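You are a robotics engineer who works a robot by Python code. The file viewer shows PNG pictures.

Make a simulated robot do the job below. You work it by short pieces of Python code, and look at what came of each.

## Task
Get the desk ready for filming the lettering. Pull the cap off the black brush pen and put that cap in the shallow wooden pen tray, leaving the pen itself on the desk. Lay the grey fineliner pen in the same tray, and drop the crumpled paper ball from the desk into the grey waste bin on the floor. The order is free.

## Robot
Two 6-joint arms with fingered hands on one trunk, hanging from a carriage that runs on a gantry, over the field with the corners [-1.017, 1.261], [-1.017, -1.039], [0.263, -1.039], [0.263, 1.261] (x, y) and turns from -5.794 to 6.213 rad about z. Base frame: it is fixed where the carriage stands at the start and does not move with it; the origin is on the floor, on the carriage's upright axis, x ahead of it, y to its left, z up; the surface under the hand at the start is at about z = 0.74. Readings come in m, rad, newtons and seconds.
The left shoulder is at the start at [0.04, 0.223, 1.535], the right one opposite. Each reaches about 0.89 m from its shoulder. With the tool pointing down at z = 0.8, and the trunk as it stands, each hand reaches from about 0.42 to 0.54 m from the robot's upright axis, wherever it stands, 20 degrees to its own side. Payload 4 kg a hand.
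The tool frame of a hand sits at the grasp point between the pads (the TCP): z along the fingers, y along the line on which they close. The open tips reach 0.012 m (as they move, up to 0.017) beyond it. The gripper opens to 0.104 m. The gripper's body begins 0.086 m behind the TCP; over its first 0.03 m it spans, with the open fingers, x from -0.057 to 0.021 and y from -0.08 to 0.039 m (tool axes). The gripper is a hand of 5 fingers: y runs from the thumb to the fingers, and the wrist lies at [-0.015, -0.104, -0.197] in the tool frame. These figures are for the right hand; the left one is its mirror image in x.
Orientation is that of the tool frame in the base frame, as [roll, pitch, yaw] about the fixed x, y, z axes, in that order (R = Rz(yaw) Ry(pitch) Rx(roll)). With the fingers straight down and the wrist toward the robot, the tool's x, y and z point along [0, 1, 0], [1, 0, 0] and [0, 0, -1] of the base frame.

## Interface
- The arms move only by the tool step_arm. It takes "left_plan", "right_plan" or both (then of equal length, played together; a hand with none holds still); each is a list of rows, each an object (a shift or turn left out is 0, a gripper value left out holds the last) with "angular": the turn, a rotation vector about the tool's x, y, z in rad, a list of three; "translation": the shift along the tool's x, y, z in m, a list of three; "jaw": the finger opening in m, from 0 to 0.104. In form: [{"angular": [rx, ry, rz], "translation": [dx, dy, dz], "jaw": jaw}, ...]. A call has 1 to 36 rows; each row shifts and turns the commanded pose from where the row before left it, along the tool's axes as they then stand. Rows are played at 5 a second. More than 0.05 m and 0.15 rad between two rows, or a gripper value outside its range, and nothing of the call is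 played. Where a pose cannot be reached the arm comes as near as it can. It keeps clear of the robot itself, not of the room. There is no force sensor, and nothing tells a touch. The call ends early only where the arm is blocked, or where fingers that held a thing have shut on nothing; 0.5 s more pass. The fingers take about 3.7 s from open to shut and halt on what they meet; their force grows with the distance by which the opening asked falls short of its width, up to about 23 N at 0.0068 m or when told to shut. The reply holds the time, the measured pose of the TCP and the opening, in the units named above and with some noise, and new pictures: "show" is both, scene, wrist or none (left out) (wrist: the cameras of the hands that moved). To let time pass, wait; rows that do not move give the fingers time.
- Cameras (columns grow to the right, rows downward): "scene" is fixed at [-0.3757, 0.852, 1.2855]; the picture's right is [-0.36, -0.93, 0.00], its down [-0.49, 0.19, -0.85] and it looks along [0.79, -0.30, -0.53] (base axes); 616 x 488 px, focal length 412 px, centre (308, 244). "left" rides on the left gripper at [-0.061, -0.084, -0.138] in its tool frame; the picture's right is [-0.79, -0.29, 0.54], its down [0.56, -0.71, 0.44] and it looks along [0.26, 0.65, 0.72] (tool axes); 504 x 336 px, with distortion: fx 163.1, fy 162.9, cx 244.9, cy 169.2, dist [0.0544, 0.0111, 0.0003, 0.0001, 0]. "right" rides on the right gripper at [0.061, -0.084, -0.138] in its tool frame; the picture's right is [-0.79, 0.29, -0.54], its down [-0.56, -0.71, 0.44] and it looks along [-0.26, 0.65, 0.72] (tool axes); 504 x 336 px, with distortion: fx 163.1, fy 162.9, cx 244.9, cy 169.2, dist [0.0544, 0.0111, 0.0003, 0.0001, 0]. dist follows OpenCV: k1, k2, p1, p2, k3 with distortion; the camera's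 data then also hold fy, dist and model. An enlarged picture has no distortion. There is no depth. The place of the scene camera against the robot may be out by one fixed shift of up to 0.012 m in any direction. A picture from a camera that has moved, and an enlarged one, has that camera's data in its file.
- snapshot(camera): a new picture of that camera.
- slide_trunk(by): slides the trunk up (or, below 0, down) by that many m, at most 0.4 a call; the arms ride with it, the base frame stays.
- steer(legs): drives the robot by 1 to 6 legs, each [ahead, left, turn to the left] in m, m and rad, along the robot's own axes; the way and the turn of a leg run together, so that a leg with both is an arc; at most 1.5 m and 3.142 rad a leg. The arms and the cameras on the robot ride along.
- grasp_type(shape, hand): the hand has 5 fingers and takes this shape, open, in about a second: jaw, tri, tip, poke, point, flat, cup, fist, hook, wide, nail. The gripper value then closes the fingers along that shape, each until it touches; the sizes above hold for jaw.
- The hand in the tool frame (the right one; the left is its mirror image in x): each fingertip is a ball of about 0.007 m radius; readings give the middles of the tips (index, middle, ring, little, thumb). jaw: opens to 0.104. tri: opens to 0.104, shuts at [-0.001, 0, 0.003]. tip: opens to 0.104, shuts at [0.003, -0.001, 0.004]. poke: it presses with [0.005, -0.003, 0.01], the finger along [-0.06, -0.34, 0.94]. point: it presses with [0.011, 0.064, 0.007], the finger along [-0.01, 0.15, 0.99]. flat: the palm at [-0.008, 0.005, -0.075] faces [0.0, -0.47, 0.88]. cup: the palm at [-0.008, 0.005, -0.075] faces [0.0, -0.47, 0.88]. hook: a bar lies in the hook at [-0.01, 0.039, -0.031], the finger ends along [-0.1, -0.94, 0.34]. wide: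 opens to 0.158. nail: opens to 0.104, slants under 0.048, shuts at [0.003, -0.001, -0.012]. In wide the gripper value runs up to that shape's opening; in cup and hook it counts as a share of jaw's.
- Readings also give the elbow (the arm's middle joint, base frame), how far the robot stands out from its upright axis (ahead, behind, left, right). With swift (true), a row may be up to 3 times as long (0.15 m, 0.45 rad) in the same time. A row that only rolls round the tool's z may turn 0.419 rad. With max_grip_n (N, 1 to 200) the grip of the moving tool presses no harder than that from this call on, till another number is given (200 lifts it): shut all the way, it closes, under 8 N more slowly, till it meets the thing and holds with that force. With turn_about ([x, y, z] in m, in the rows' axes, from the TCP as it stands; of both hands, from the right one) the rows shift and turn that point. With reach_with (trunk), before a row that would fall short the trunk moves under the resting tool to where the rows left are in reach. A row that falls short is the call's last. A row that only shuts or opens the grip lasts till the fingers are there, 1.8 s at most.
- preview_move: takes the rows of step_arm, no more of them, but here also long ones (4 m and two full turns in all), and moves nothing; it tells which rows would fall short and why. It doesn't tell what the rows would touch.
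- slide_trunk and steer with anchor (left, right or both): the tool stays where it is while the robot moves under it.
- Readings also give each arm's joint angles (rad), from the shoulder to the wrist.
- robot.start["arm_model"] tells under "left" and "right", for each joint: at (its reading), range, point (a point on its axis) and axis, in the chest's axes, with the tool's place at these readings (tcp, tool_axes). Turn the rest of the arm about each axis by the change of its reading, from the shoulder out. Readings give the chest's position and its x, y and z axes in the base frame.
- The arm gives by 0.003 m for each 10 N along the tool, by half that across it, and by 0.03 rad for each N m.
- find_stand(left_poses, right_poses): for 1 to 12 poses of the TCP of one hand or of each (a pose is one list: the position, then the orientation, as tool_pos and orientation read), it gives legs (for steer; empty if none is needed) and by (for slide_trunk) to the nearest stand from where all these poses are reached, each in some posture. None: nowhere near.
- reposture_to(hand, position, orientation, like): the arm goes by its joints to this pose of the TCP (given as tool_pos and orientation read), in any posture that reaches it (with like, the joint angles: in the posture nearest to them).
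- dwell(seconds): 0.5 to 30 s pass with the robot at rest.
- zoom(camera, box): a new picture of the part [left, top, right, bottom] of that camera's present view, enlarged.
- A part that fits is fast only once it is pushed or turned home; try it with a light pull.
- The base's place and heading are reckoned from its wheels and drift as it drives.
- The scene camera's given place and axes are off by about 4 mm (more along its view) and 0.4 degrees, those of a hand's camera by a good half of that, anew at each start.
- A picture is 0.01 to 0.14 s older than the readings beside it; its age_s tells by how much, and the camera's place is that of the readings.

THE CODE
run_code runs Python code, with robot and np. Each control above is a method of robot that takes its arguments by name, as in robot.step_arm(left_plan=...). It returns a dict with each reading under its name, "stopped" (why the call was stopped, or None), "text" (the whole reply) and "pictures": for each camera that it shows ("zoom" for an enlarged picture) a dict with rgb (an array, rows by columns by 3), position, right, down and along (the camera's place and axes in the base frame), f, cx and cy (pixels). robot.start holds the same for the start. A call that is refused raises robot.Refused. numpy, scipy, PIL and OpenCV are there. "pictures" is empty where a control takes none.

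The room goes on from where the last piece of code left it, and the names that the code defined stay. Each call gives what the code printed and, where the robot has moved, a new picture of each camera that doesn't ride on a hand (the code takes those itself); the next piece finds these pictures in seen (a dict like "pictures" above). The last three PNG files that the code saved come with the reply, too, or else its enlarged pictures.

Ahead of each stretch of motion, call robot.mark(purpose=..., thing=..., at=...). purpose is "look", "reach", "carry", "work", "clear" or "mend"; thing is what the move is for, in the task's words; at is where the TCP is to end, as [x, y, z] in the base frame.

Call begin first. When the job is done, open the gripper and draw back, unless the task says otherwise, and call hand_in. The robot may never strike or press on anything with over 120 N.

Request:
begin()

```text
The code runs in /workdir/runs/start0.
time_s: 0.0
left_tool_pos: [0.4405, 0.4149, 0.9642]
left_orientation: [3.141, 0.001, 1.571]
left_width: 0.1036
left_shape: jaw
left_fingertips: [[-0.0109, 0.0578, 0.0032], [0.0107, 0.0591, 0.0041], [0.0314, 0.0601, -0.0001], [0.0553, 0.0539, -0.0182], [0.0003, -0.059, 0.002]]
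left_joint angles: [-0.126, 0.405, 0.0, 1.604, 0.393, -0.829, 0.017]
left_elbow: [0.0303, 0.3581, 1.2176]
right_tool_pos: [0.617, -0.0836, 0.9107]
right_orientation: [-3.142, 0.0, 1.57]
right_width: 0.1036
right_shape: jaw
right_fingertips: [[0.0111, 0.0581, 0.0029], [-0.0102, 0.0588, 0.0039], [-0.0312, 0.0596, -0.0005], [-0.055, 0.0548, -0.0181], [-0.0005, -0.0593, 0.0015]]
right_joint angles: [0.604, -0.271, 0.0, 0.347, -0.747, -0.403, 0.693]
right_elbow: [0.2546, -0.1315, 1.2757]
trunk travel left (down, up): [-0.788, 0.012]
robot x, y, heading: [-0.0009, -0.0002, -0.005]
stands out: [0.693, 0.094, 0.476, 0.291]
chest position: [-0.0001, -0.0002, 1.5355]
chest axes: [[1.0, 0.0, 0.0], [0.0, 1.0, 0.0], [0.0, 0.0, 1.0]]
at 0 s; pictures: scene
```

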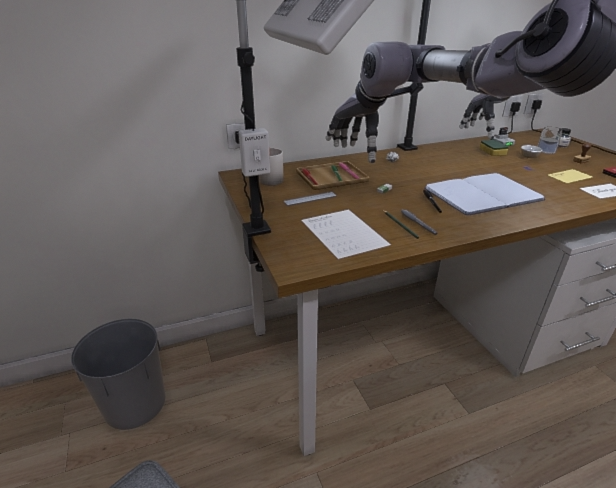

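```python
import numpy as np, cv2
from PIL import Image
print(robot.start.keys())
print(robot.start['arm_model'])
for k,v in robot.start['pictures'].items():
    print(k,{a:b for a,b in v.items() if a!='rgb'})
def save(p,name,s=1):
    im=Image.fromarray(p['rgb'])
    if s!=1: im=im.resize((int(im.width*s),int(im.height*s)),Image.LANCZOS)
    im.save(name)
z1=robot.zoom(camera='scene',box=[360,160,470,250]); print(z1['text'])
p=z1['pictures']['zoom']; print({a:b for a,b in p.items() if a!='rgb'}, p['rgb'].shape)
save(p,'z1.png')
l=robot.snapshot(camera='left'); r=robot.snapshot(camera='right')
print({a:b for a,b in l['pictures']['left'].items() if a!='rgb'})
save(l['pictures']['left'],'l.png',2); save(r['pictures']['right'],'r.png',2)
```

```text
dict_keys(['stopped', 'text', 'time_s', 'left_tool_pos', 'left_orientation', 'left_width', 'left_shape', 'left_fingertips', 'left_joint angles', 'left_elbow', 'right_tool_pos', 'right_orientation', 'right_width', 'right_shape', 'right_fingertips', 'right_joint angles', 'right_elbow', 'trunk travel left (down, up)', 'robot x, y, heading', 'stands out', 'chest position', 'chest axes', 'pictures', 'arm_model'])
{'left': {'at': [-0.12549, 0.40422, 0.0, 1.60413, 0.392, -0.8299, 0.0178], 'range': [[-1.15192, 2.96706], [-0.40143, 2.56563], [0.0, 0.0], [0.03491, 2.51327], [-2.86234, 2.86234], [-2.00713, 2.00713], [-3.00197, 3.00197]], 'point': [[0.04, 0.1523, 0.0], [0.04, 0.223, 0.0], [0.0281, 0.2636, -0.0942], [0.0304, 0.3583, -0.3177], [0.1263, 0.369, -0.3548], [0.3363, 0.4288, -0.374], [0.3694, 0.4288, -0.4179]], 'axis': [[0.0, -1.0, 0.0], [0.9921, 0.0, -0.1252], [0.0, 0.0, 0.0], [-0.0492, -0.9194, -0.3902], [-0.9954, 0.0131, 0.0947], [-0.0142, -0.9998, -0.0107], [-0.6021, 0.0, 0.7984]], 'slides': [False, False, False, False, False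, False, False], 'tcp': [0.4408, 0.4138, -0.5712], 'tool_axes': [[0.0, 1.0, 0.0001], [1.0, 0.0, 0.0003], [0.0003, 0.0001, -1.0]]}, 'right': {'at': [0.60336, -0.27018, 0.0, 0.34715, -0.7463, -0.403, 0.69324], 'range': [[-1.15192, 2.96706], [-0.40143, 2.56563], [0.0, 0.0], [0.03491, 2.51327], [-2.86234, 2.86234], [-2.00713, 2.00713], [-3.00197, 3.00197]], 'point': [[0.04, -0.1524, 0.0], [0.04, -0.223, 0.0], [0.0965, -0.1954, -0.0819], [0.2531, -0.1312, -0.2559], [0.3138, -0.1036, -0.3349], [0.5126, -0.099, -0.427], [0.5457, -0.099, -0.4709]], 'axis': [[0.0, -1.0, 0.0], [-0.8234, 0.0, -0.5674], [0.0, 0.0, 0.0], [0.1514, -0.9637, -0.2197], [0.7944, 0.2509, -0.5531], [0.5105, -0.7692, 0.3843], [0.6017, 0.0003, -0.7987]], 'slides': [False, False, False, False, False, False, False], 'tcp': [0.617, -0.084, -0.6243], 'tool_axes': [[-0.0002, 1.0, 0.0003], [1.0, 0.0002, -0.0001], [-0.0001, 0.0003, -1.0]]}}
scene {'position': array([-0.3757,  0.852 ,  1.2855]), 'right': array([-0.3582, -0.9336,  0.    ]), 'down': array([-0.492 ,  0.1888, -0.8499]), 'along': array([ 0.7935, -0.3044, -0.527 ]), 'f': 412.0, 'cx': 308.0, 'cy': 244.0, 'age_s': 0.098}
right {'position': array([ 0.5336, -0.0236,  1.0487]), 'right': array([ 0.2885, -0.7894,  0.542 ]), 'down': array([-0.707 , -0.5573, -0.4354]), 'along': array([ 0.6458, -0.2575, -0.7187]), 'f': 163.1, 'cx': 244.9, 'cy': 169.2, 'fy': 162.9, 'dist': array([0.0544, 0.0111, 0.0003, 0.0001, 0.    ]), 'model': 'radial', 'age_s': 0.045}
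left {'position': array([0.3572, 0.3537, 1.1026]), 'right': array([-0.2881, -0.7895, -0.542 ]), 'down': array([-0.706 ,  0.5575, -0.4368]), 'along': array([ 0.6471,  0.2568, -0.718 ]), 'f': 163.1, 'cx': 244.9, 'cy': 169.2, 'fy': 162.9, 'dist': array([0.0544, 0.0111, 0.0003, 0.0001, 0.    ]), 'model': 'radial', 'age_s': 0.032}
5.42 times; it has an f, cx and cy of its own
{'position': array([-0.3757,  0.852 ,  1.2855]), 'right': array([-0.3582, -0.9336,  0.    ]), 'down': array([-0.492 ,  0.1888, -0.8499]), 'along': array([ 0.7935, -0.3044, -0.527 ]), 'f': 2233.8, 'cx': -272.2, 'cy': 455.5, 'age_s': 0.098} (488, 616, 3)
{'position': array([0.3572, 0.3537, 1.1026]), 'right': array([-0.2881, -0.7895, -0.542 ]), 'down': array([-0.706 ,  0.5575, -0.4368]), 'along': array([ 0.6471,  0.2568, -0.718 ]), 'f': 163.1, 'cx': 244.9, 'cy': 169.2, 'fy': 162.9, 'dist': array([0.0544, 0.0111, 0.0003, 0.0001, 0.    ]), 'model': 'radial', 'age_s': 0.032}
at 0 s; pictures: z1.png, l.png, r.png
```

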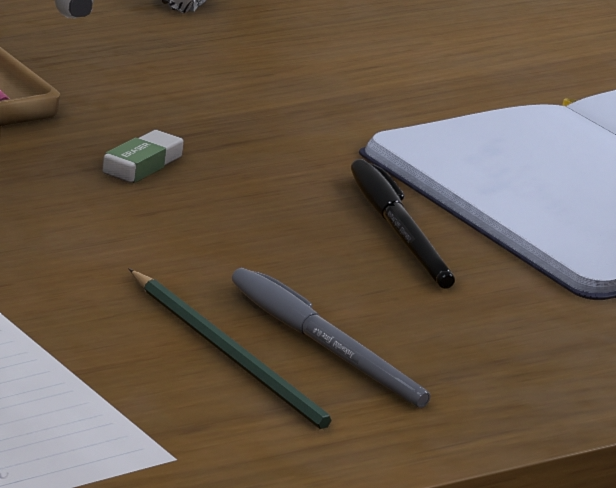

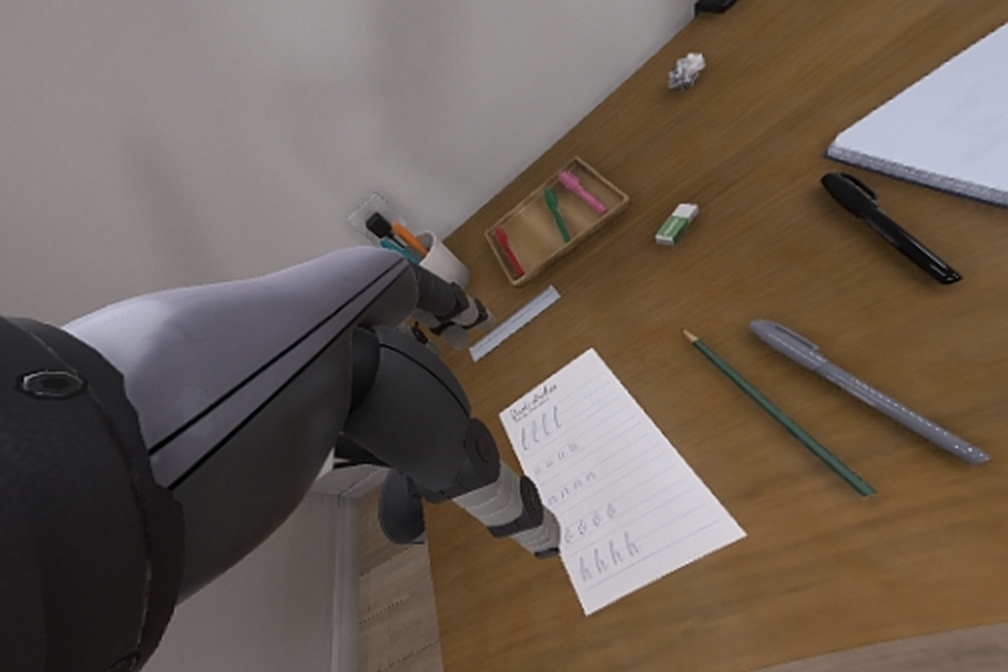

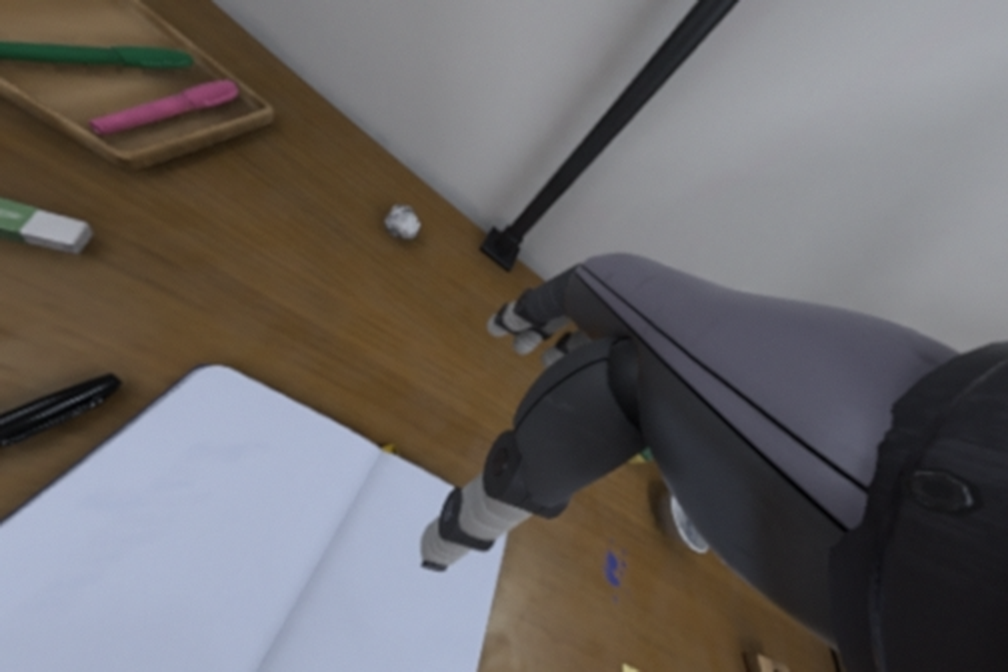

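```python
S0=robot.snapshot(camera='scene')['pictures']['scene']
L0=l['pictures']['left']; R0=r['pictures']['right']; Z1=p
Z2=robot.zoom(camera='scene',box=[285,125,410,215])['pictures']['zoom']; save(Z2,'z2.png',1.6)
Z3=robot.zoom(camera='left',box=[335,70,504,255])['pictures']['zoom']; save(Z3,'z3.png',2)
Z4=robot.zoom(camera='left',box=[230,15,370,150])['pictures']['zoom']; save(Z4,'z4.png',2)
for q in (Z2,Z3,Z4): print({a:b for a,b in q.items() if a!='rgb'}, q['rgb'].shape)
```

```text
{'position': array([-0.3757,  0.852 ,  1.2855]), 'right': array([-0.3582, -0.9336,  0.    ]), 'down': array([-0.492 ,  0.1888, -0.8499]), 'along': array([ 0.7935, -0.3044, -0.527 ]), 'f': 2030.2, 'cx': 113.3, 'cy': 608.7, 'age_s': 0.098} (488, 616, 3)
{'position': array([0.3572, 0.3537, 1.1026]), 'right': array([-0.2881, -0.7895, -0.542 ]), 'down': array([-0.706 ,  0.5575, -0.4368]), 'along': array([ 0.6471,  0.2568, -0.718 ]), 'f': 302.8, 'cx': -38.4, 'cy': 177.4, 'age_s': 0.032} (332, 504, 3)
{'position': array([0.3572, 0.3537, 1.1026]), 'right': array([-0.2881, -0.7895, -0.542 ]), 'down': array([-0.706 ,  0.5575, -0.4368]), 'along': array([ 0.6471,  0.2568, -0.718 ]), 'f': 422.0, 'cx': 114.7, 'cy': 379.9, 'age_s': 0.032} (332, 504, 3)
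at 0 s; pictures: z2.png, z3.png, z4.png
```

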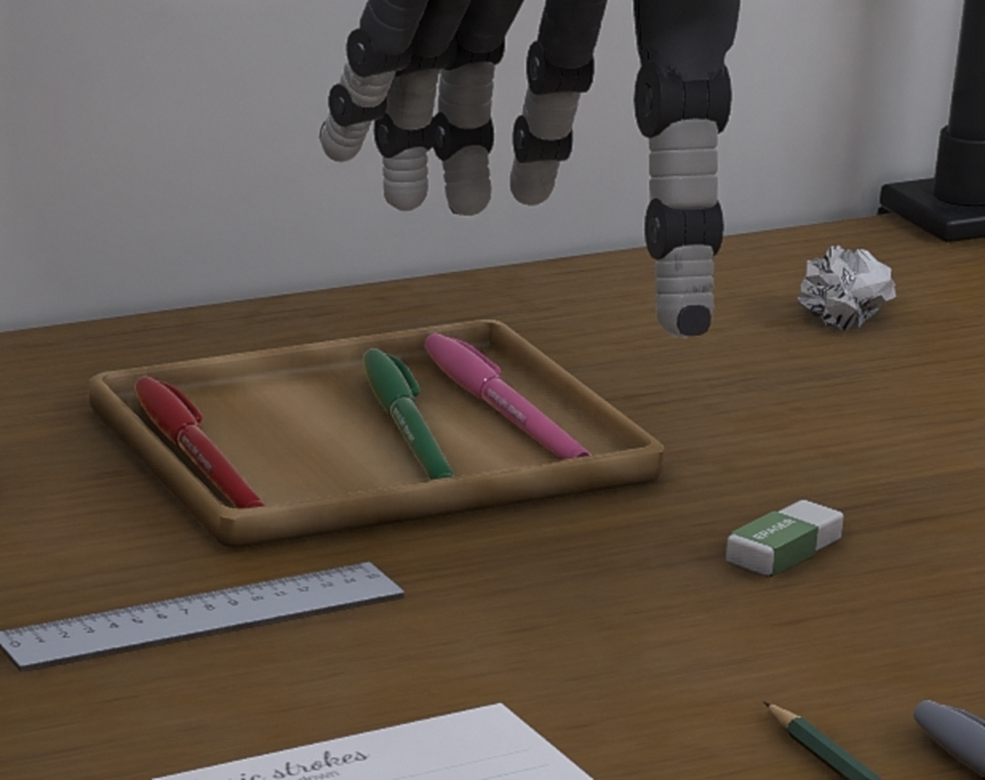

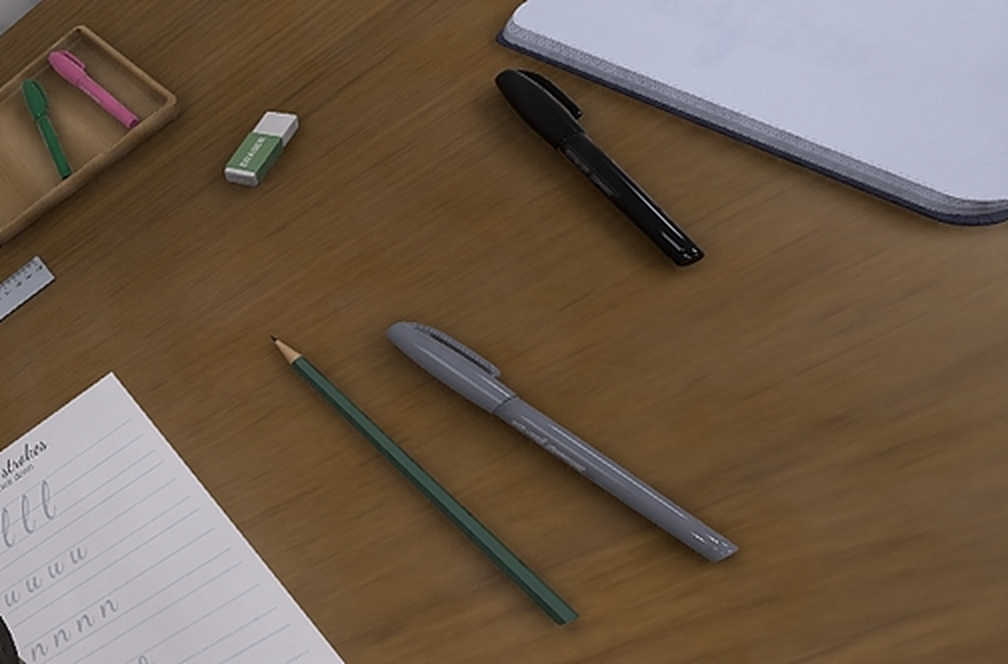

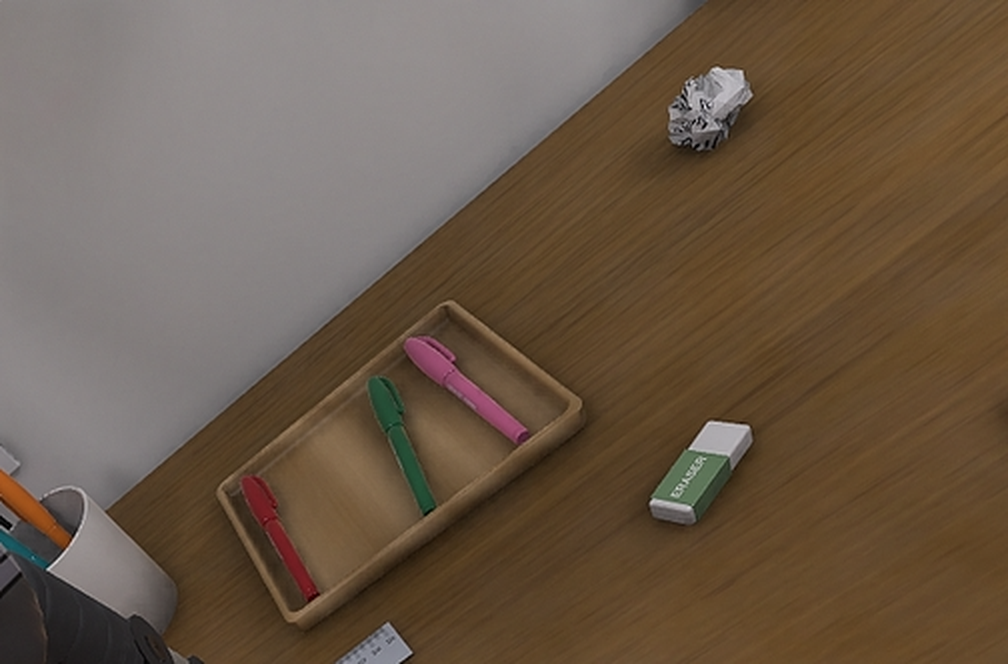

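```python
from scipy.spatial.transform import Rotation as Rot
np.set_printoptions(precision=4,suppress=True,linewidth=150)
def ray(p,u,v,s=1):
    u=(u+0.5)/s-0.5; v=(v+0.5)/s-0.5
    fy=p.get('fy',p['f'])
    if 'dist' in p:
        K=np.array([[p['f'],0,p['cx']],[0,fy,p['cy']],[0,0,1]])
        x,y=cv2.undistortPointsIter(np.array([[[u,v]]],float),K,np.array(p['dist']),None,None,(3,100,1e-9))[0,0]
    else:
        x=(u-p['cx'])/p['f']; y=(v-p['cy'])/fy
    d=x*np.array(p['right'])+y*np.array(p['down'])+np.array(p['along'])
    return np.array(p['position']),d/np.linalg.norm(d)
def onz(p,u,v,z,s=1):
    o,d=ray(p,u,v,s); return o+d*(z-o[2])/d[2]
def tri(*rays):
    A=np.zeros((3,3));b=np.zeros(3)
    for o,d in rays:
        M=np.eye(3)-np.outer(d,d);A+=M;b+=M@o
    x=np.linalg.solve(A,b)
    return x,[round(float(np.linalg.norm(np.cross(x-o,d))),4) for o,d in rays]
def proj(p,X,s=1):
    X=np.atleast_2d(X)-np.array(p['position'])
    c=np.stack([X@p['right'],X@p['down'],X@p['along']],1)
    x=c[:,0]/c[:,2];y=c[:,1]/c[:,2]
    if 'dist' in p:
        k1,k2,p1,p2,k3=p['dist'];r2=x*x+y*y;g=1+k1*r2+k2*r2**2+k3*r2**3
        x,y=x*g+2*p1*x*y+p2*(r2+2*x*x),y*g+p1*(r2+2*y*y)+2*p2*x*y
    return (np.stack([x*p['f']+p['cx'],y*p.get('fy',p['f'])+p['cy']],1)+0.5)*s-0.5
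print('pencil tip',tri(ray(Z1,129,269),ray(Z3,272,337,2)))
print('paper corner',tri(ray(Z2,501,704,1.6),ray(Z3,112,373,2)))
print('ruler corner',tri(ray(Z2,404,594,1.6),ray(Z3,54,279,2)))
print('black cap end',tri(ray(Z1,357,163),ray(Z3,502,75,2),ray(R0,118,382,2)))
print('black joint',tri(ray(Z1,392,208),ray(Z3,570,142,2)))
print('black end',tri(ray(Z1,447,280),ray(Z3,692,258,2)))
print('grey cap end',tri(ray(Z1,236,273),ray(Z3,392,328,2)))
print('grey joint',tri(ray(Z1,310,322),ray(Z3,505,405,2)))
print('grey end',tri(ray(Z1,424,399),ray(Z3,726,553,2)))
print('pencil end',tri(ray(Z1,325,422),ray(Z3,568,619,2)))
print('ball',tri(ray(Z2,847,287,1.6),ray(Z4,709,109,2),ray(R0,402,222,2)))
print('tray FR',tri(ray(Z2,662,445,1.6),ray(Z4,582,403,2),ray(R0,127,159,2)))
print('tray BR',tri(ray(Z2,497,320,1.6),ray(Z4,450,301,2),ray(R0,272,108,2)))
print('tray BL',tri(ray(Z2,91,377,1.6),ray(Z4,217,489,2)))
print('tray FL',tri(ray(Z2,225,517,1.6),ray(Z4,291,620,2)))
print('nb corner',tri(ray(Z1,360,151),ray(Z3,497,39,2)))
Z5=robot.zoom(camera='scene',box=[50,300,200,440])['pictures']['zoom']; save(Z5,'z5.png',1.5)
Z6=robot.zoom(camera='scene',box=[200,0,460,250])['pictures']['zoom']; save(Z6,'z6.png',2)
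Z7=robot.zoom(camera='scene',box=[410,175,460,225])['pictures']['zoom']; save(Z7,'z7.png',1.5)
```

```text
pencil tip (array([0.5316, 0.2784, 0.7487]), [0.0009, 0.0009])
paper corner (array([0.5703, 0.3646, 0.7455]), [0.0001, 0.0001])
ruler corner (array([0.6636, 0.3612, 0.748 ]), [0.0001, 0.0001])
black cap end (array([0.5935, 0.0931, 0.7504]), [0.0026, 0.0037, 0.0048])
black joint (array([0.5367, 0.1124, 0.7529]), [0.0019, 0.0019])
black end (array([0.4615, 0.1302, 0.7479]), [0.0018, 0.0018])
grey cap end (array([0.499 , 0.2345, 0.7537]), [0.0011, 0.0011])
grey joint (array([0.4426, 0.2269, 0.7517]), [0.0015, 0.0015])
grey end (array([0.3641, 0.215 , 0.747 ]), [0.002, 0.002])
pencil end (array([0.3641, 0.2703, 0.7464]), [0.002, 0.002])
ball (array([0.8734, 0.0401, 0.7571]), [0.0021, 0.0014, 0.0021])
tray FR (array([0.7339, 0.2112, 0.7566]), [0.0033, 0.0017, 0.0034])
tray BR (array([0.8905, 0.2122, 0.7574]), [0.0026, 0.0015, 0.0016])
tray BL (array([0.8885, 0.4084, 0.7598]), [0.0014, 0.0014])
tray FL (array([0.7317, 0.408 , 0.7589]), [0.0009, 0.0009])
nb corner (array([0.6212, 0.0736, 0.7456]), [0.0017, 0.0017])
at 0 s; pictures: z5.png, z6.png, z7.png
```

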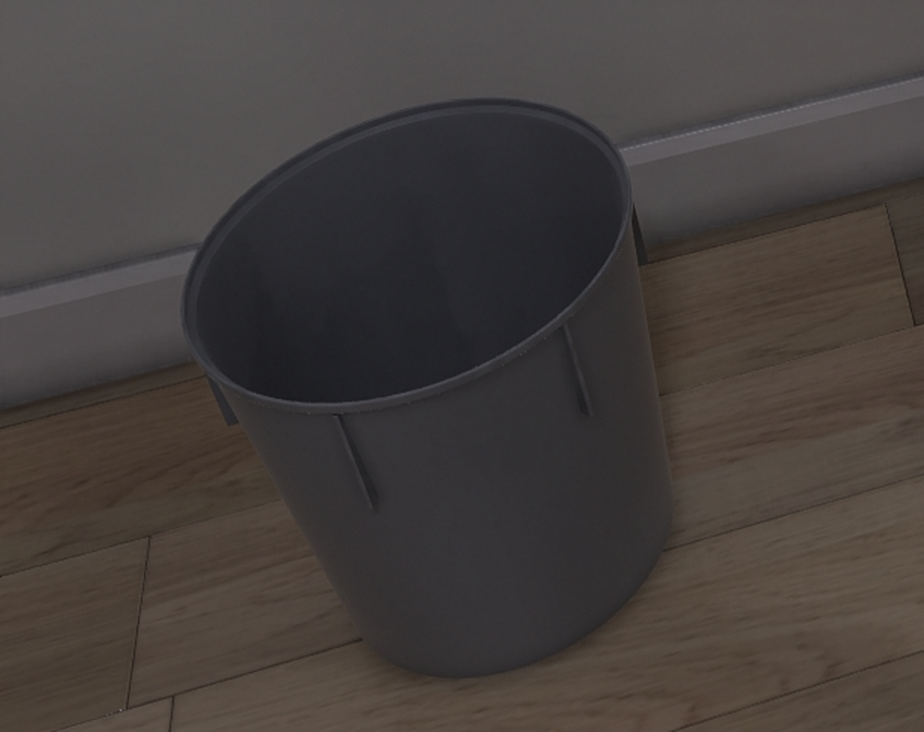

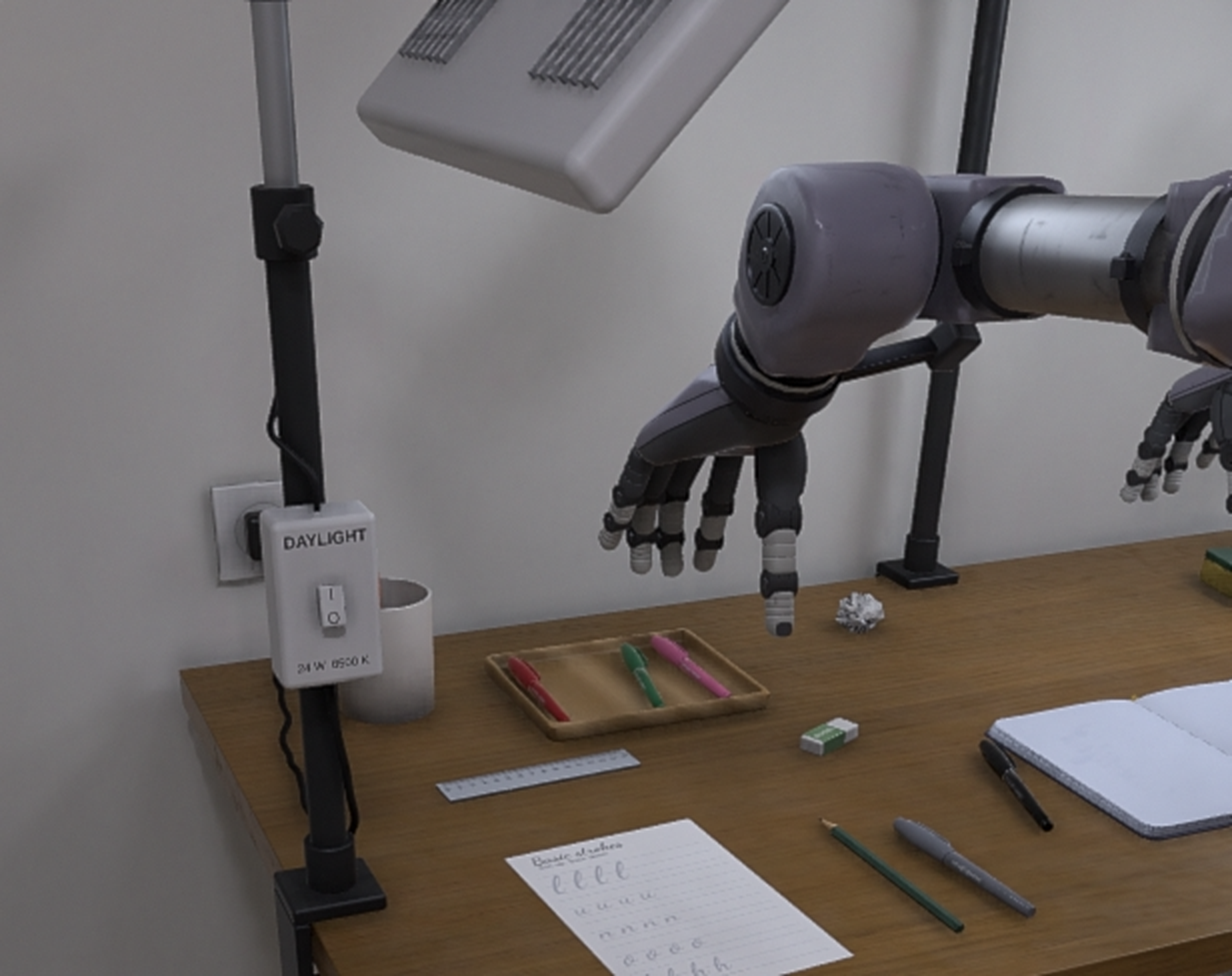

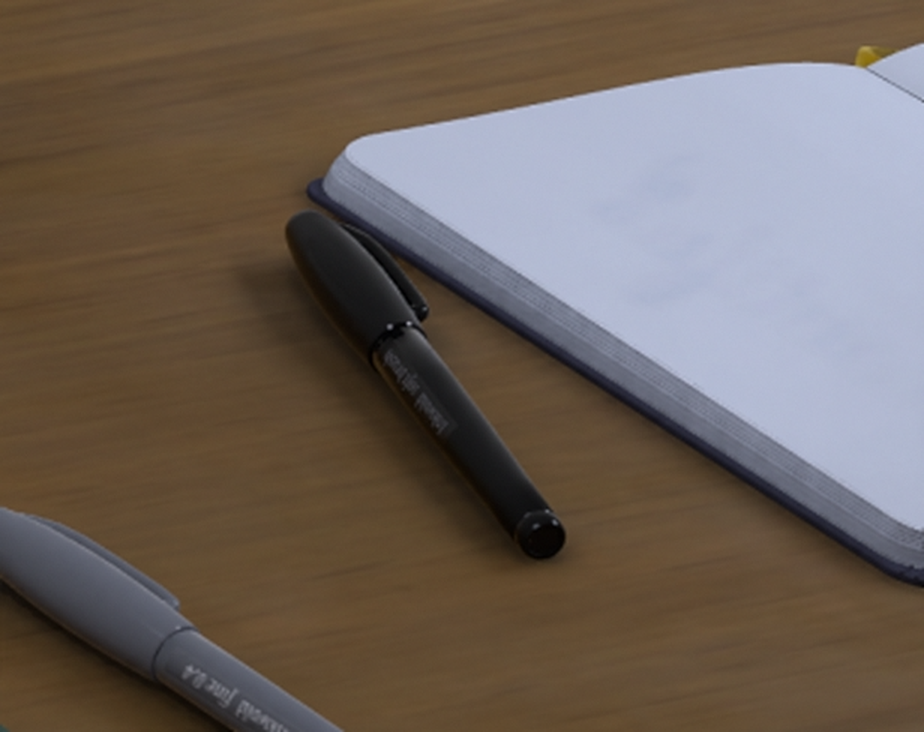

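```python
def ortho(p,x0,x1,y0,y1,z,res,grid=0.05):
    xs=np.arange(x1,x0,-res); ys=np.arange(y1,y0,-res)
    Y,X=np.meshgrid(ys,xs)
    P=np.stack([X.ravel(),Y.ravel(),np.full(X.size,z)],1)
    uv=proj(p,P).reshape(X.shape+(2,)).astype(np.float32)
    im=cv2.remap(np.ascontiguousarray(p['rgb']),uv[...,0],uv[...,1],cv2.INTER_CUBIC)
    if grid:
        ov=im.copy()
        for x in np.arange(np.ceil(x0/grid)*grid,x1,grid):
            r_=int(round((x1-x)/res)); cv2.line(ov,(0,r_),(im.shape[1],r_),(0,255,255),1); cv2.putText(im,'%.2f'%x,(2,r_-2),0,0.4,(255,255,0),1); cv2.putText(ov,'%.2f'%x,(2,r_-2),0,0.4,(255,255,0),1)
        for y in np.arange(np.ceil(y0/grid)*grid,y1,grid):
            c=int(round((y1-y)/res)); cv2.line(ov,(c,0),(c,im.shape[0]),(0,255,255),1); cv2.putText(im,'%.2f'%y,(c+2,12),0,0.4,(255,255,0),1); cv2.putText(ov,'%.2f'%y,(c+2,12),0,0.4,(255,255,0),1)
        im=cv2.addWeighted(im,0.75,ov,0.25,0)
    return im
Image.fromarray(ortho(S0,0.2,1.05,-0.5,0.75,0.743,0.00125,0.1)).save('o1.png')
Z8=robot.zoom(camera='scene',box=[225,0,395,90])['pictures']['zoom']; save(Z8,'z8.png',1.8)
Z9=robot.zoom(camera='right',box=[0,160,90,250])['pictures']['zoom']; save(Z9,'z9.png',2)
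print({a:b for a,b in Z8.items() if a!='rgb'})
print('lamp pole base',onz(Z6,333,880,0.755,2),'rig pole',onz(Z6,918,566,0.755,2))
for uv in [(277,287),(219,172),(616,207)]: print('desk',onz(S0,*uv,0.743))
# fingertip check of the scene camera
def Rof(o): return Rot.from_euler('xyz',o).as_matrix()
st=robot.start
tips=np.array(st['left_tool_pos'])+np.array(st['left_fingertips'])@Rof(st['left_orientation']).T
print(proj(Z2,tips,1.6)); print(proj(L0,tips,2))
```

```text
{'position': array([-0.3757,  0.852 ,  1.2855]), 'right': array([-0.3582, -0.9336,  0.    ]), 'down': array([-0.492 ,  0.1888, -0.8499]), 'along': array([ 0.7935, -0.3044, -0.527 ]), 'f': 1492.8, 'cx': 300.8, 'cy': 884.1, 'age_s': 0.098}
lamp pole base [0.5584 0.6367 0.755 ] rig pole [ 0.9827 -0.0934  0.755 ]
desk [0.302 0.663 0.743]
desk [0.9959 0.6575 0.743 ]
desk [ 0.3103 -0.375   0.743 ]
[[522.927  199.0832]
 [457.3694 208.9186]
 [394.8087 202.507 ]
 [332.0333 158.9764]
 [672.2398 326.8185]]
[[484.519  323.4821]
 [458.7616 341.6375]
 [430.5367 355.2401]
 [384.0426 371.9069]
 [542.1508 536.4161]]
at 0 s; pictures: o1.png, z8.png, z9.png
```

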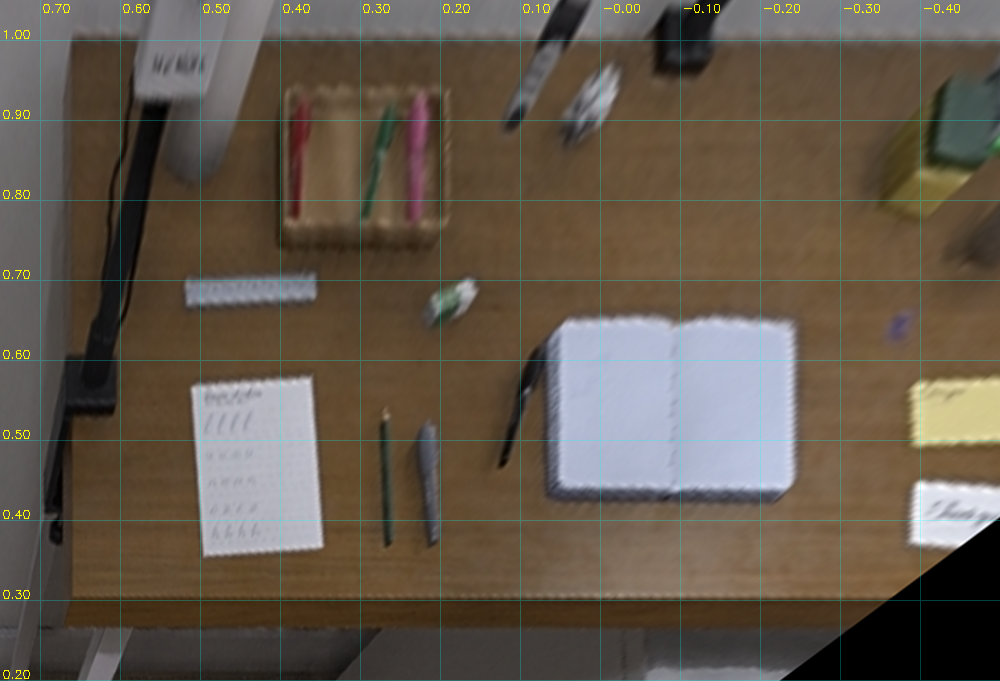

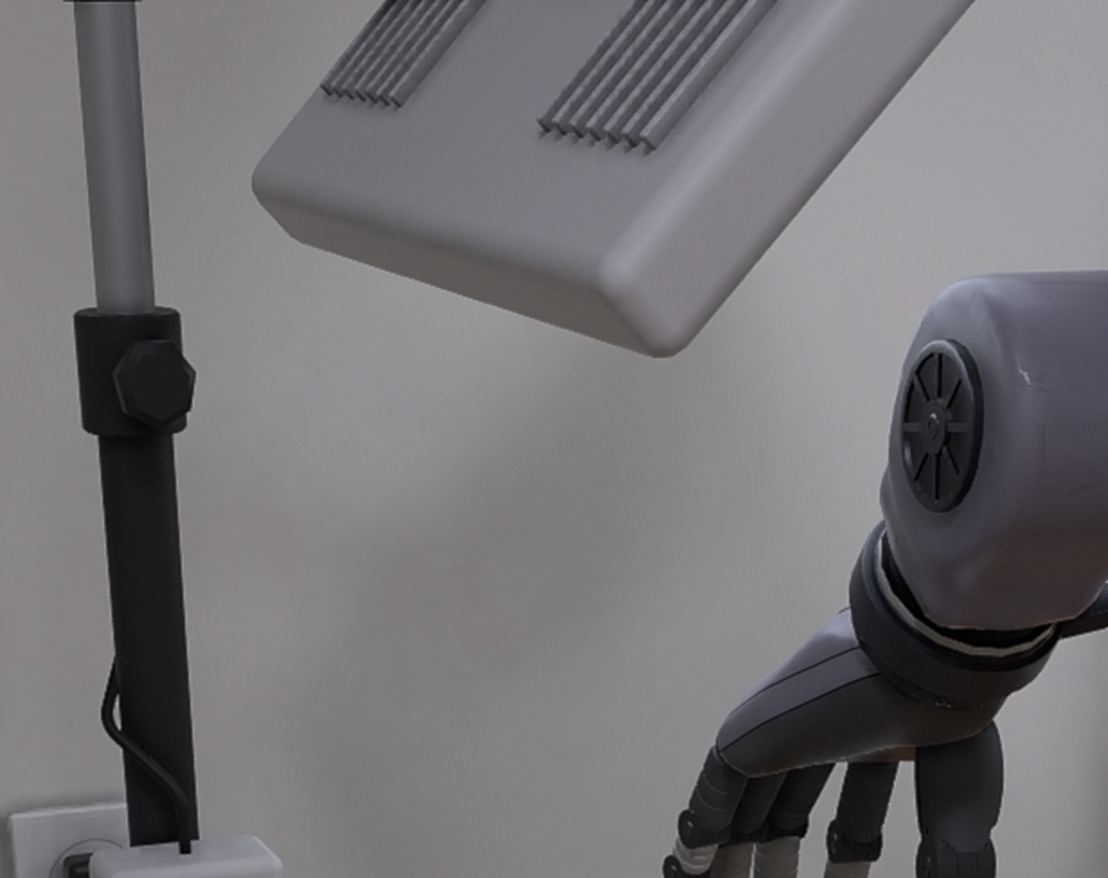

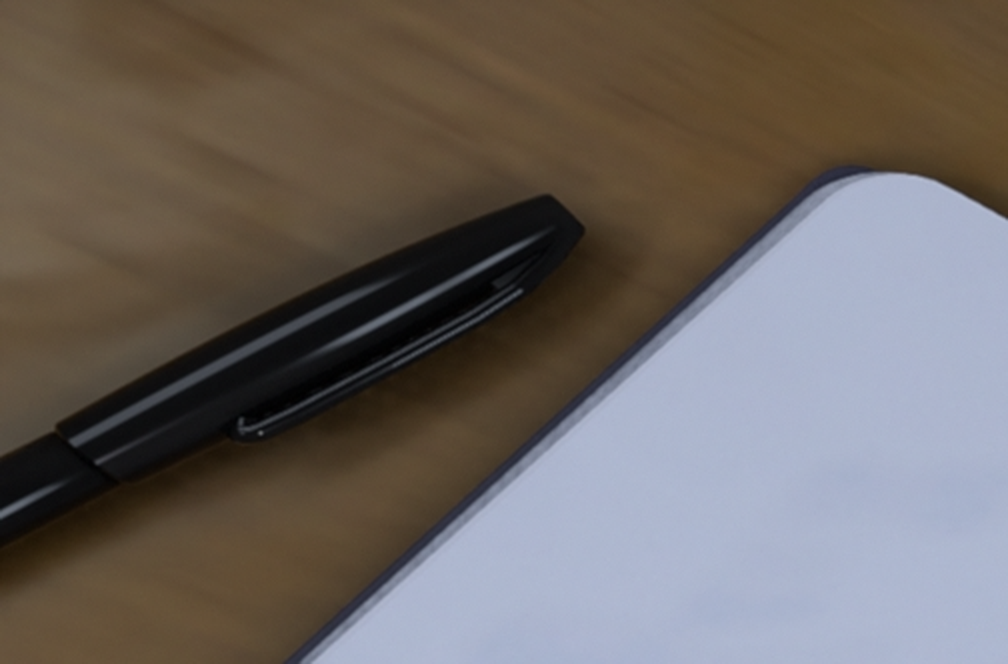

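```python
from scipy.optimize import least_squares
for z in (1.15,1.16,1.17,1.18,1.19):
    C=onz(Z8,672,362,z,1.8);D=onz(Z8,298,243,z,1.8); print(z,C,D,np.linalg.norm(C-D),(C+D)/2)
for z in (1.19,1.20,1.21):
    A=onz(Z8,250,182,z,1.8);B=onz(Z8,610,275,z,1.8); print(z,B,A,np.linalg.norm(A-B),(A+B)/2)
# bin
rim=[(181,310),(200,250),(260,180),(350,127),(480,98),(560,108),(615,148),(633,195),(615,255),(560,320),(480,368),(400,397),(320,406),(250,396),(200,360)]
bot=[(385,658),(420,674),(470,678),(530,664),(590,634),(640,590),(665,550)]
def circ(P):
    r=least_squares(lambda c:np.linalg.norm(P[:,:2]-c[:2],axis=1)-c[2],[*P[:,:2].mean(0),0.1]); return r.x,np.abs(r.fun).max()
print('bottom',circ(np.array([onz(Z5,*uv,0.003,1.5) for uv in bot])))
for z in (0.24,0.26,0.28,0.30,0.32): print(z,circ(np.array([onz(Z5,*uv,z,1.5) for uv in rim])))
AM=robot.start['arm_model']
def fk(h,q):
    m=AM[h];R=np.eye(3);t=np.zeros(3);pts=[]
    for i in range(7):
        a=np.array(m['axis'][i]);p=np.array(m['point'][i]);pts.append(R@p+t)
        if np.linalg.norm(a)<0.5: continue
        Ri=Rot.from_rotvec(a/np.linalg.norm(a)*(q[i]-m['at'][i])).as_matrix()
        t=t+R@(p-Ri@p);R=R@Ri
    return R@np.array(m['tcp'])+t,R@np.array(m['tool_axes']).T,np.array(pts)
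def Rz(a): return Rot.from_rotvec([0,0,a]).as_matrix()
RN=np.array([[0,1,0],[1,0,0],[0,0,-1.]]).T
idx=[0,1,3,4,5,6]
def ik(h,p,R,chest,q0=None,head=0):
    m=AM[h];rg=np.array(m['range'])[idx]
    q=np.array(m['at'] if q0 is None else q0,float)
    pc=Rz(-head)@(np.array(p)-chest);Rc=Rz(-head)@R
    def f(x):
        qq=q.copy();qq[idx]=x;a,b,_=fk(h,qq)
        return np.r_[a-pc,0.2*Rot.from_matrix(b@Rc.T).as_rotvec()]
    r=least_squares(f,np.clip(q[idx],rg[:,0]+1e-3,rg[:,1]-1e-3),bounds=(rg[:,0],rg[:,1]))
    q[idx]=r.x
    pts=fk(h,q)[2]@Rz(head).T+chest
    return q,float(np.linalg.norm(r.fun)),pts
d2r=np.pi/180
def ori(yaw,tx=0,ty=0):
    return Rz(yaw*d2r)@RN@Rot.from_rotvec([tx*d2r,0,0]).as_matrix()@Rot.from_rotvec([0,ty*d2r,0]).as_matrix()
for chest in ([0.2,0.05,1.3],[0.15,0.1,1.3],[0,0,1.3]):
    chest=np.array(chest);print('chest',chest)
    for name,h,p,R in [('grey-82','left',[0.44,0.226,0.755],ori(-82)),('grey98','left',[0.44,0.226,0.755],ori(98)),('tray-90','left',[0.81,0.33,0.76],ori(-90)),('tray90','left',[0.81,0.33,0.76],ori(90)),
       ('blkR75','right',[0.48,0.125,0.755],ori(75)),('blkR-105','right',[0.5,0.12,0.755],ori(-105)),('blkL75','left',[0.5,0.12,0.755],ori(75)),('capL','left',[0.56,0.105,0.755],ori(-105)),('ballL','left',[0.873,0.04,0.76],ori(-30)),('ballR','right',[0.873,0.04,0.76],ori(20))]:
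        q,e,pts=ik(h,p,R,chest); print(name,q,round(e,4),'elbow',pts[3],'wrist',pts[5])
```

```text
1.15 [0.6073 0.4239 1.15  ] [1.0726 0.4276 1.15  ] 0.4652907143971446 [0.8399 0.4258 1.15  ]
1.16 [0.5348 0.4555 1.16  ] [0.9657 0.4589 1.16  ] 0.43095191628665414 [0.7502 0.4572 1.16  ]
1.17 [0.4622 0.4871 1.17  ] [0.8588 0.4902 1.17  ] 0.3966131181761639 [0.6605 0.4887 1.17  ]
1.18 [0.3897 0.5187 1.18  ] [0.7519 0.5215 1.18  ] 0.3622743200656734 [0.5708 0.5201 1.18  ]
1.19 [0.3171 0.5503 1.19  ] [0.645  0.5529 1.19  ] 0.32793552195518316 [0.4811 0.5516 1.19  ]
1.19 [0.5105 0.4885 1.19  ] [0.9086 0.4963 1.19  ] 0.398124282120341 [0.7096 0.4924 1.19  ]
1.2 [0.4177 0.5266 1.2   ] [0.7741 0.5335 1.2   ] 0.35643587561559326 [0.5959 0.5301 1.2   ]
1.21 [0.3249 0.5646 1.21  ] [0.6396 0.5708 1.21  ] 0.3147474691108457 [0.4823 0.5677 1.21  ]
bottom (array([0.7562, 1.0919, 0.1076]), np.float64(0.00048645435540982385))
0.24 (array([0.815 , 1.1046, 0.1372]), np.float64(0.0013069602987705597))
0.26 (array([0.7922, 1.0997, 0.1346]), np.float64(0.0012819586667919547))
0.28 (array([0.7694, 1.0949, 0.132 ]), np.float64(0.001256957035140699))
0.3 (array([0.7467, 1.0901, 0.1294]), np.float64(0.001231955403392354))
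0.32 (array([0.7239, 1.0852, 0.1267]), np.float64(0.0012069537716472567))
chest [0.2  0.05 1.3 ]
grey-82 [-0.4308  0.041   0.      2.145   0.6738 -1.5886 -1.3556] 0.0 elbow [0.1239 0.2871 0.975 ] wrist [0.4403 0.3315 0.9522]
grey98 [-0.3023 -0.4014  0.      1.7398 -0.8725 -1.5951  1.6795] 0.0669 elbow [0.1746 0.1385 0.9886] wrist [0.4767 0.2027 0.9447]
tray-90 [ 0.9435  0.1607  0.      0.3169  0.7334 -1.3446 -1.8919] 0.0224 elbow [0.5328 0.328  1.1251] wrist [0.7955 0.4246 0.9688]
tray90 [ 0.8533 -0.1426  0.      0.2054 -0.7801 -1.2636  2.0064] 0.0 elbow [0.5165 0.2241 1.0988] wrist [0.795  0.2256 0.9572]
blkR75 [-0.3314 -0.4014  0.      1.7186 -2.8228  1.3182  1.6097] 0.014 elbow [ 0.1656 -0.0386  0.9906] wrist [0.474  0.0025 0.9431]
blkR-105 [ 0.7902 -0.4014  0.      0.0349 -0.1268 -1.618   2.3702] 0.1964 elbow [ 0.4864 -0.0386  1.0986] wrist [0.6979 0.0252 0.8729]
blkL75 [-0.1498 -0.4014  0.      1.6243 -0.6336 -1.4688  1.2919] 0.1329 elbow [0.2226 0.1385 0.9823] wrist [0.5275 0.1941 0.9379]
capL [ 0.0551 -0.3523  0.      1.6452  0.2879 -1.8431 -1.7269] 0.0 elbow [0.288  0.1542 0.9792] wrist [0.6015 0.202  0.9522]
ballL [ 0.9179 -0.3494  0.      0.1714 -0.0561 -0.4717 -0.2685] 0.0094 elbow [0.5152 0.1552 1.1276] wrist [0.7787 0.1081 0.9591]
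ballR [ 0.911  -0.3425  0.      0.1326 -0.2899 -0.4333  0.0795] 0.0024 elbow [ 0.5147 -0.0575  1.1252] wrist [ 0.7771 -0.0106  0.9578]
chest [0.15 0.1  1.3 ]
grey-82 [-0.2699 -0.1771  0.      2.021   0.475  -1.6725 -1.4168] 0.0 elbow [0.1288 0.2623 0.9655] wrist [0.4403 0.3315 0.9522]
grey98 [-0.0806 -0.4014  0.      1.5211 -0.8159 -1.718   1.7387] 0.0903 elbow [0.1946 0.1885 0.9818] wrist [0.5016 0.228  0.9401]
tray-90 [ 0.9721  0.0725  0.      0.306   0.6846 -1.223  -1.8288] 0.046 elbow [0.4906 0.3479 1.1316] wrist [0.7626 0.4191 0.978 ]
tray90 [ 0.9527 -0.1951  0.      0.039  -0.8135 -1.1429  2.1166] 0.0329 elbow [0.4827 0.2563 1.129 ] wrist [0.7515 0.2388 0.9712]
blkR75 [-0.19   -0.2781  0.      1.683  -2.7741  1.3668  1.707 ] 0.0 elbow [ 0.1572 -0.0286  0.9693] wrist [0.4674 0.0203 0.9523]
blkR-105 [ 0.8248 -0.4014  0.      0.0349 -0.2819 -1.6155  2.3938] 0.1539 elbow [0.4432 0.0114 1.1073] wrist [0.668  0.0769 0.8967]
blkL75 [ 0.1113 -0.4014  0.      1.306  -0.5928 -1.5595  1.4147] 0.1514 elbow [0.2552 0.1885 0.9886] wrist [0.5628 0.2065 0.9318]
capL [ 0.2219 -0.4014  0.      1.3956  0.2604 -1.7386 -1.6869] 0.0028 elbow [0.2892 0.1885 0.9977] wrist [0.6034 0.2053 0.9504]
ballL [ 0.9242 -0.3964  0.      0.1543 -0.1684 -0.3628 -0.1504] 0.058 elbow [0.4616 0.1901 1.1329] wrist [0.7244 0.1281 0.9695]
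ballR [ 0.9367 -0.2593  0.      0.1659 -0.1    -0.4139 -0.1123] 0.029 elbow [ 0.4759 -0.0348  1.1273] wrist [ 0.7453 -0.0158  0.9633]
chest [0.  0.  1.3]
grey-82 [ 0.162   0.156   0.      1.5688  0.7952 -1.6157 -1.3636] 0.0 elbow [0.1247 0.2764 0.9694] wrist [0.4403 0.3315 0.9522]
grey98 [ 0.1855 -0.3273  0.      1.2355 -0.9483 -1.6108  1.8474] 0.0 elbow [0.1298 0.1123 0.9853] wrist [0.4397 0.1205 0.9522]
tray-90 [ 1.0191  0.1453  0.      0.3024  0.6832 -0.9724 -1.9047] 0.1553 elbow [0.3458 0.2728 1.1473] wrist [0.6191 0.3666 1.0088]
tray90 [ 1.001  -0.0285  0.      0.0408 -0.8122 -0.8074  2.0333] 0.1308 elbow [0.3459 0.2131 1.1399] wrist [0.6212 0.2474 0.9965]
blkR75 [ 0.8531 -0.324   0.      0.0349 -2.6116  0.8147  1.6876] 0.0418 elbow [ 0.3056 -0.1135  1.1083] wrist [0.5211 0.036  0.9363]
blkR-105 [ 0.9563 -0.4014  0.      0.0491 -0.1222 -1.334   2.2531] 0.1731 elbow [ 0.3163 -0.0886  1.1421] wrist [ 0.5647 -0.0247  0.9578]
blkL75 [ 0.3623 -0.4014  0.      0.9177 -0.9817 -1.3932  1.6833] 0.0313 elbow [0.1805 0.0885 1.0145] wrist [0.4827 0.054  0.9467]
capL [ 0.8522 -0.1134  0.      0.4523  0.5645 -1.454  -1.8523] 0.0 elbow [0.3173 0.184  1.0977] wrist [0.6015 0.202  0.9522]
ballL [ 0.9927 -0.2353  0.      0.2085  0.1974 -0.3205 -0.5176] 0.1508 elbow [0.3368 0.1427 1.1425] wrist [0.6143 0.13   0.988 ]
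ballR [ 0.9766 -0.333   0.      0.1445 -0.2739 -0.2374  0.0825] 0.1658 elbow [ 0.3264 -0.1106  1.143 ] wrist [ 0.6011 -0.0669  0.9952]
at 0 s; pictures: none, as the robot has not moved
```

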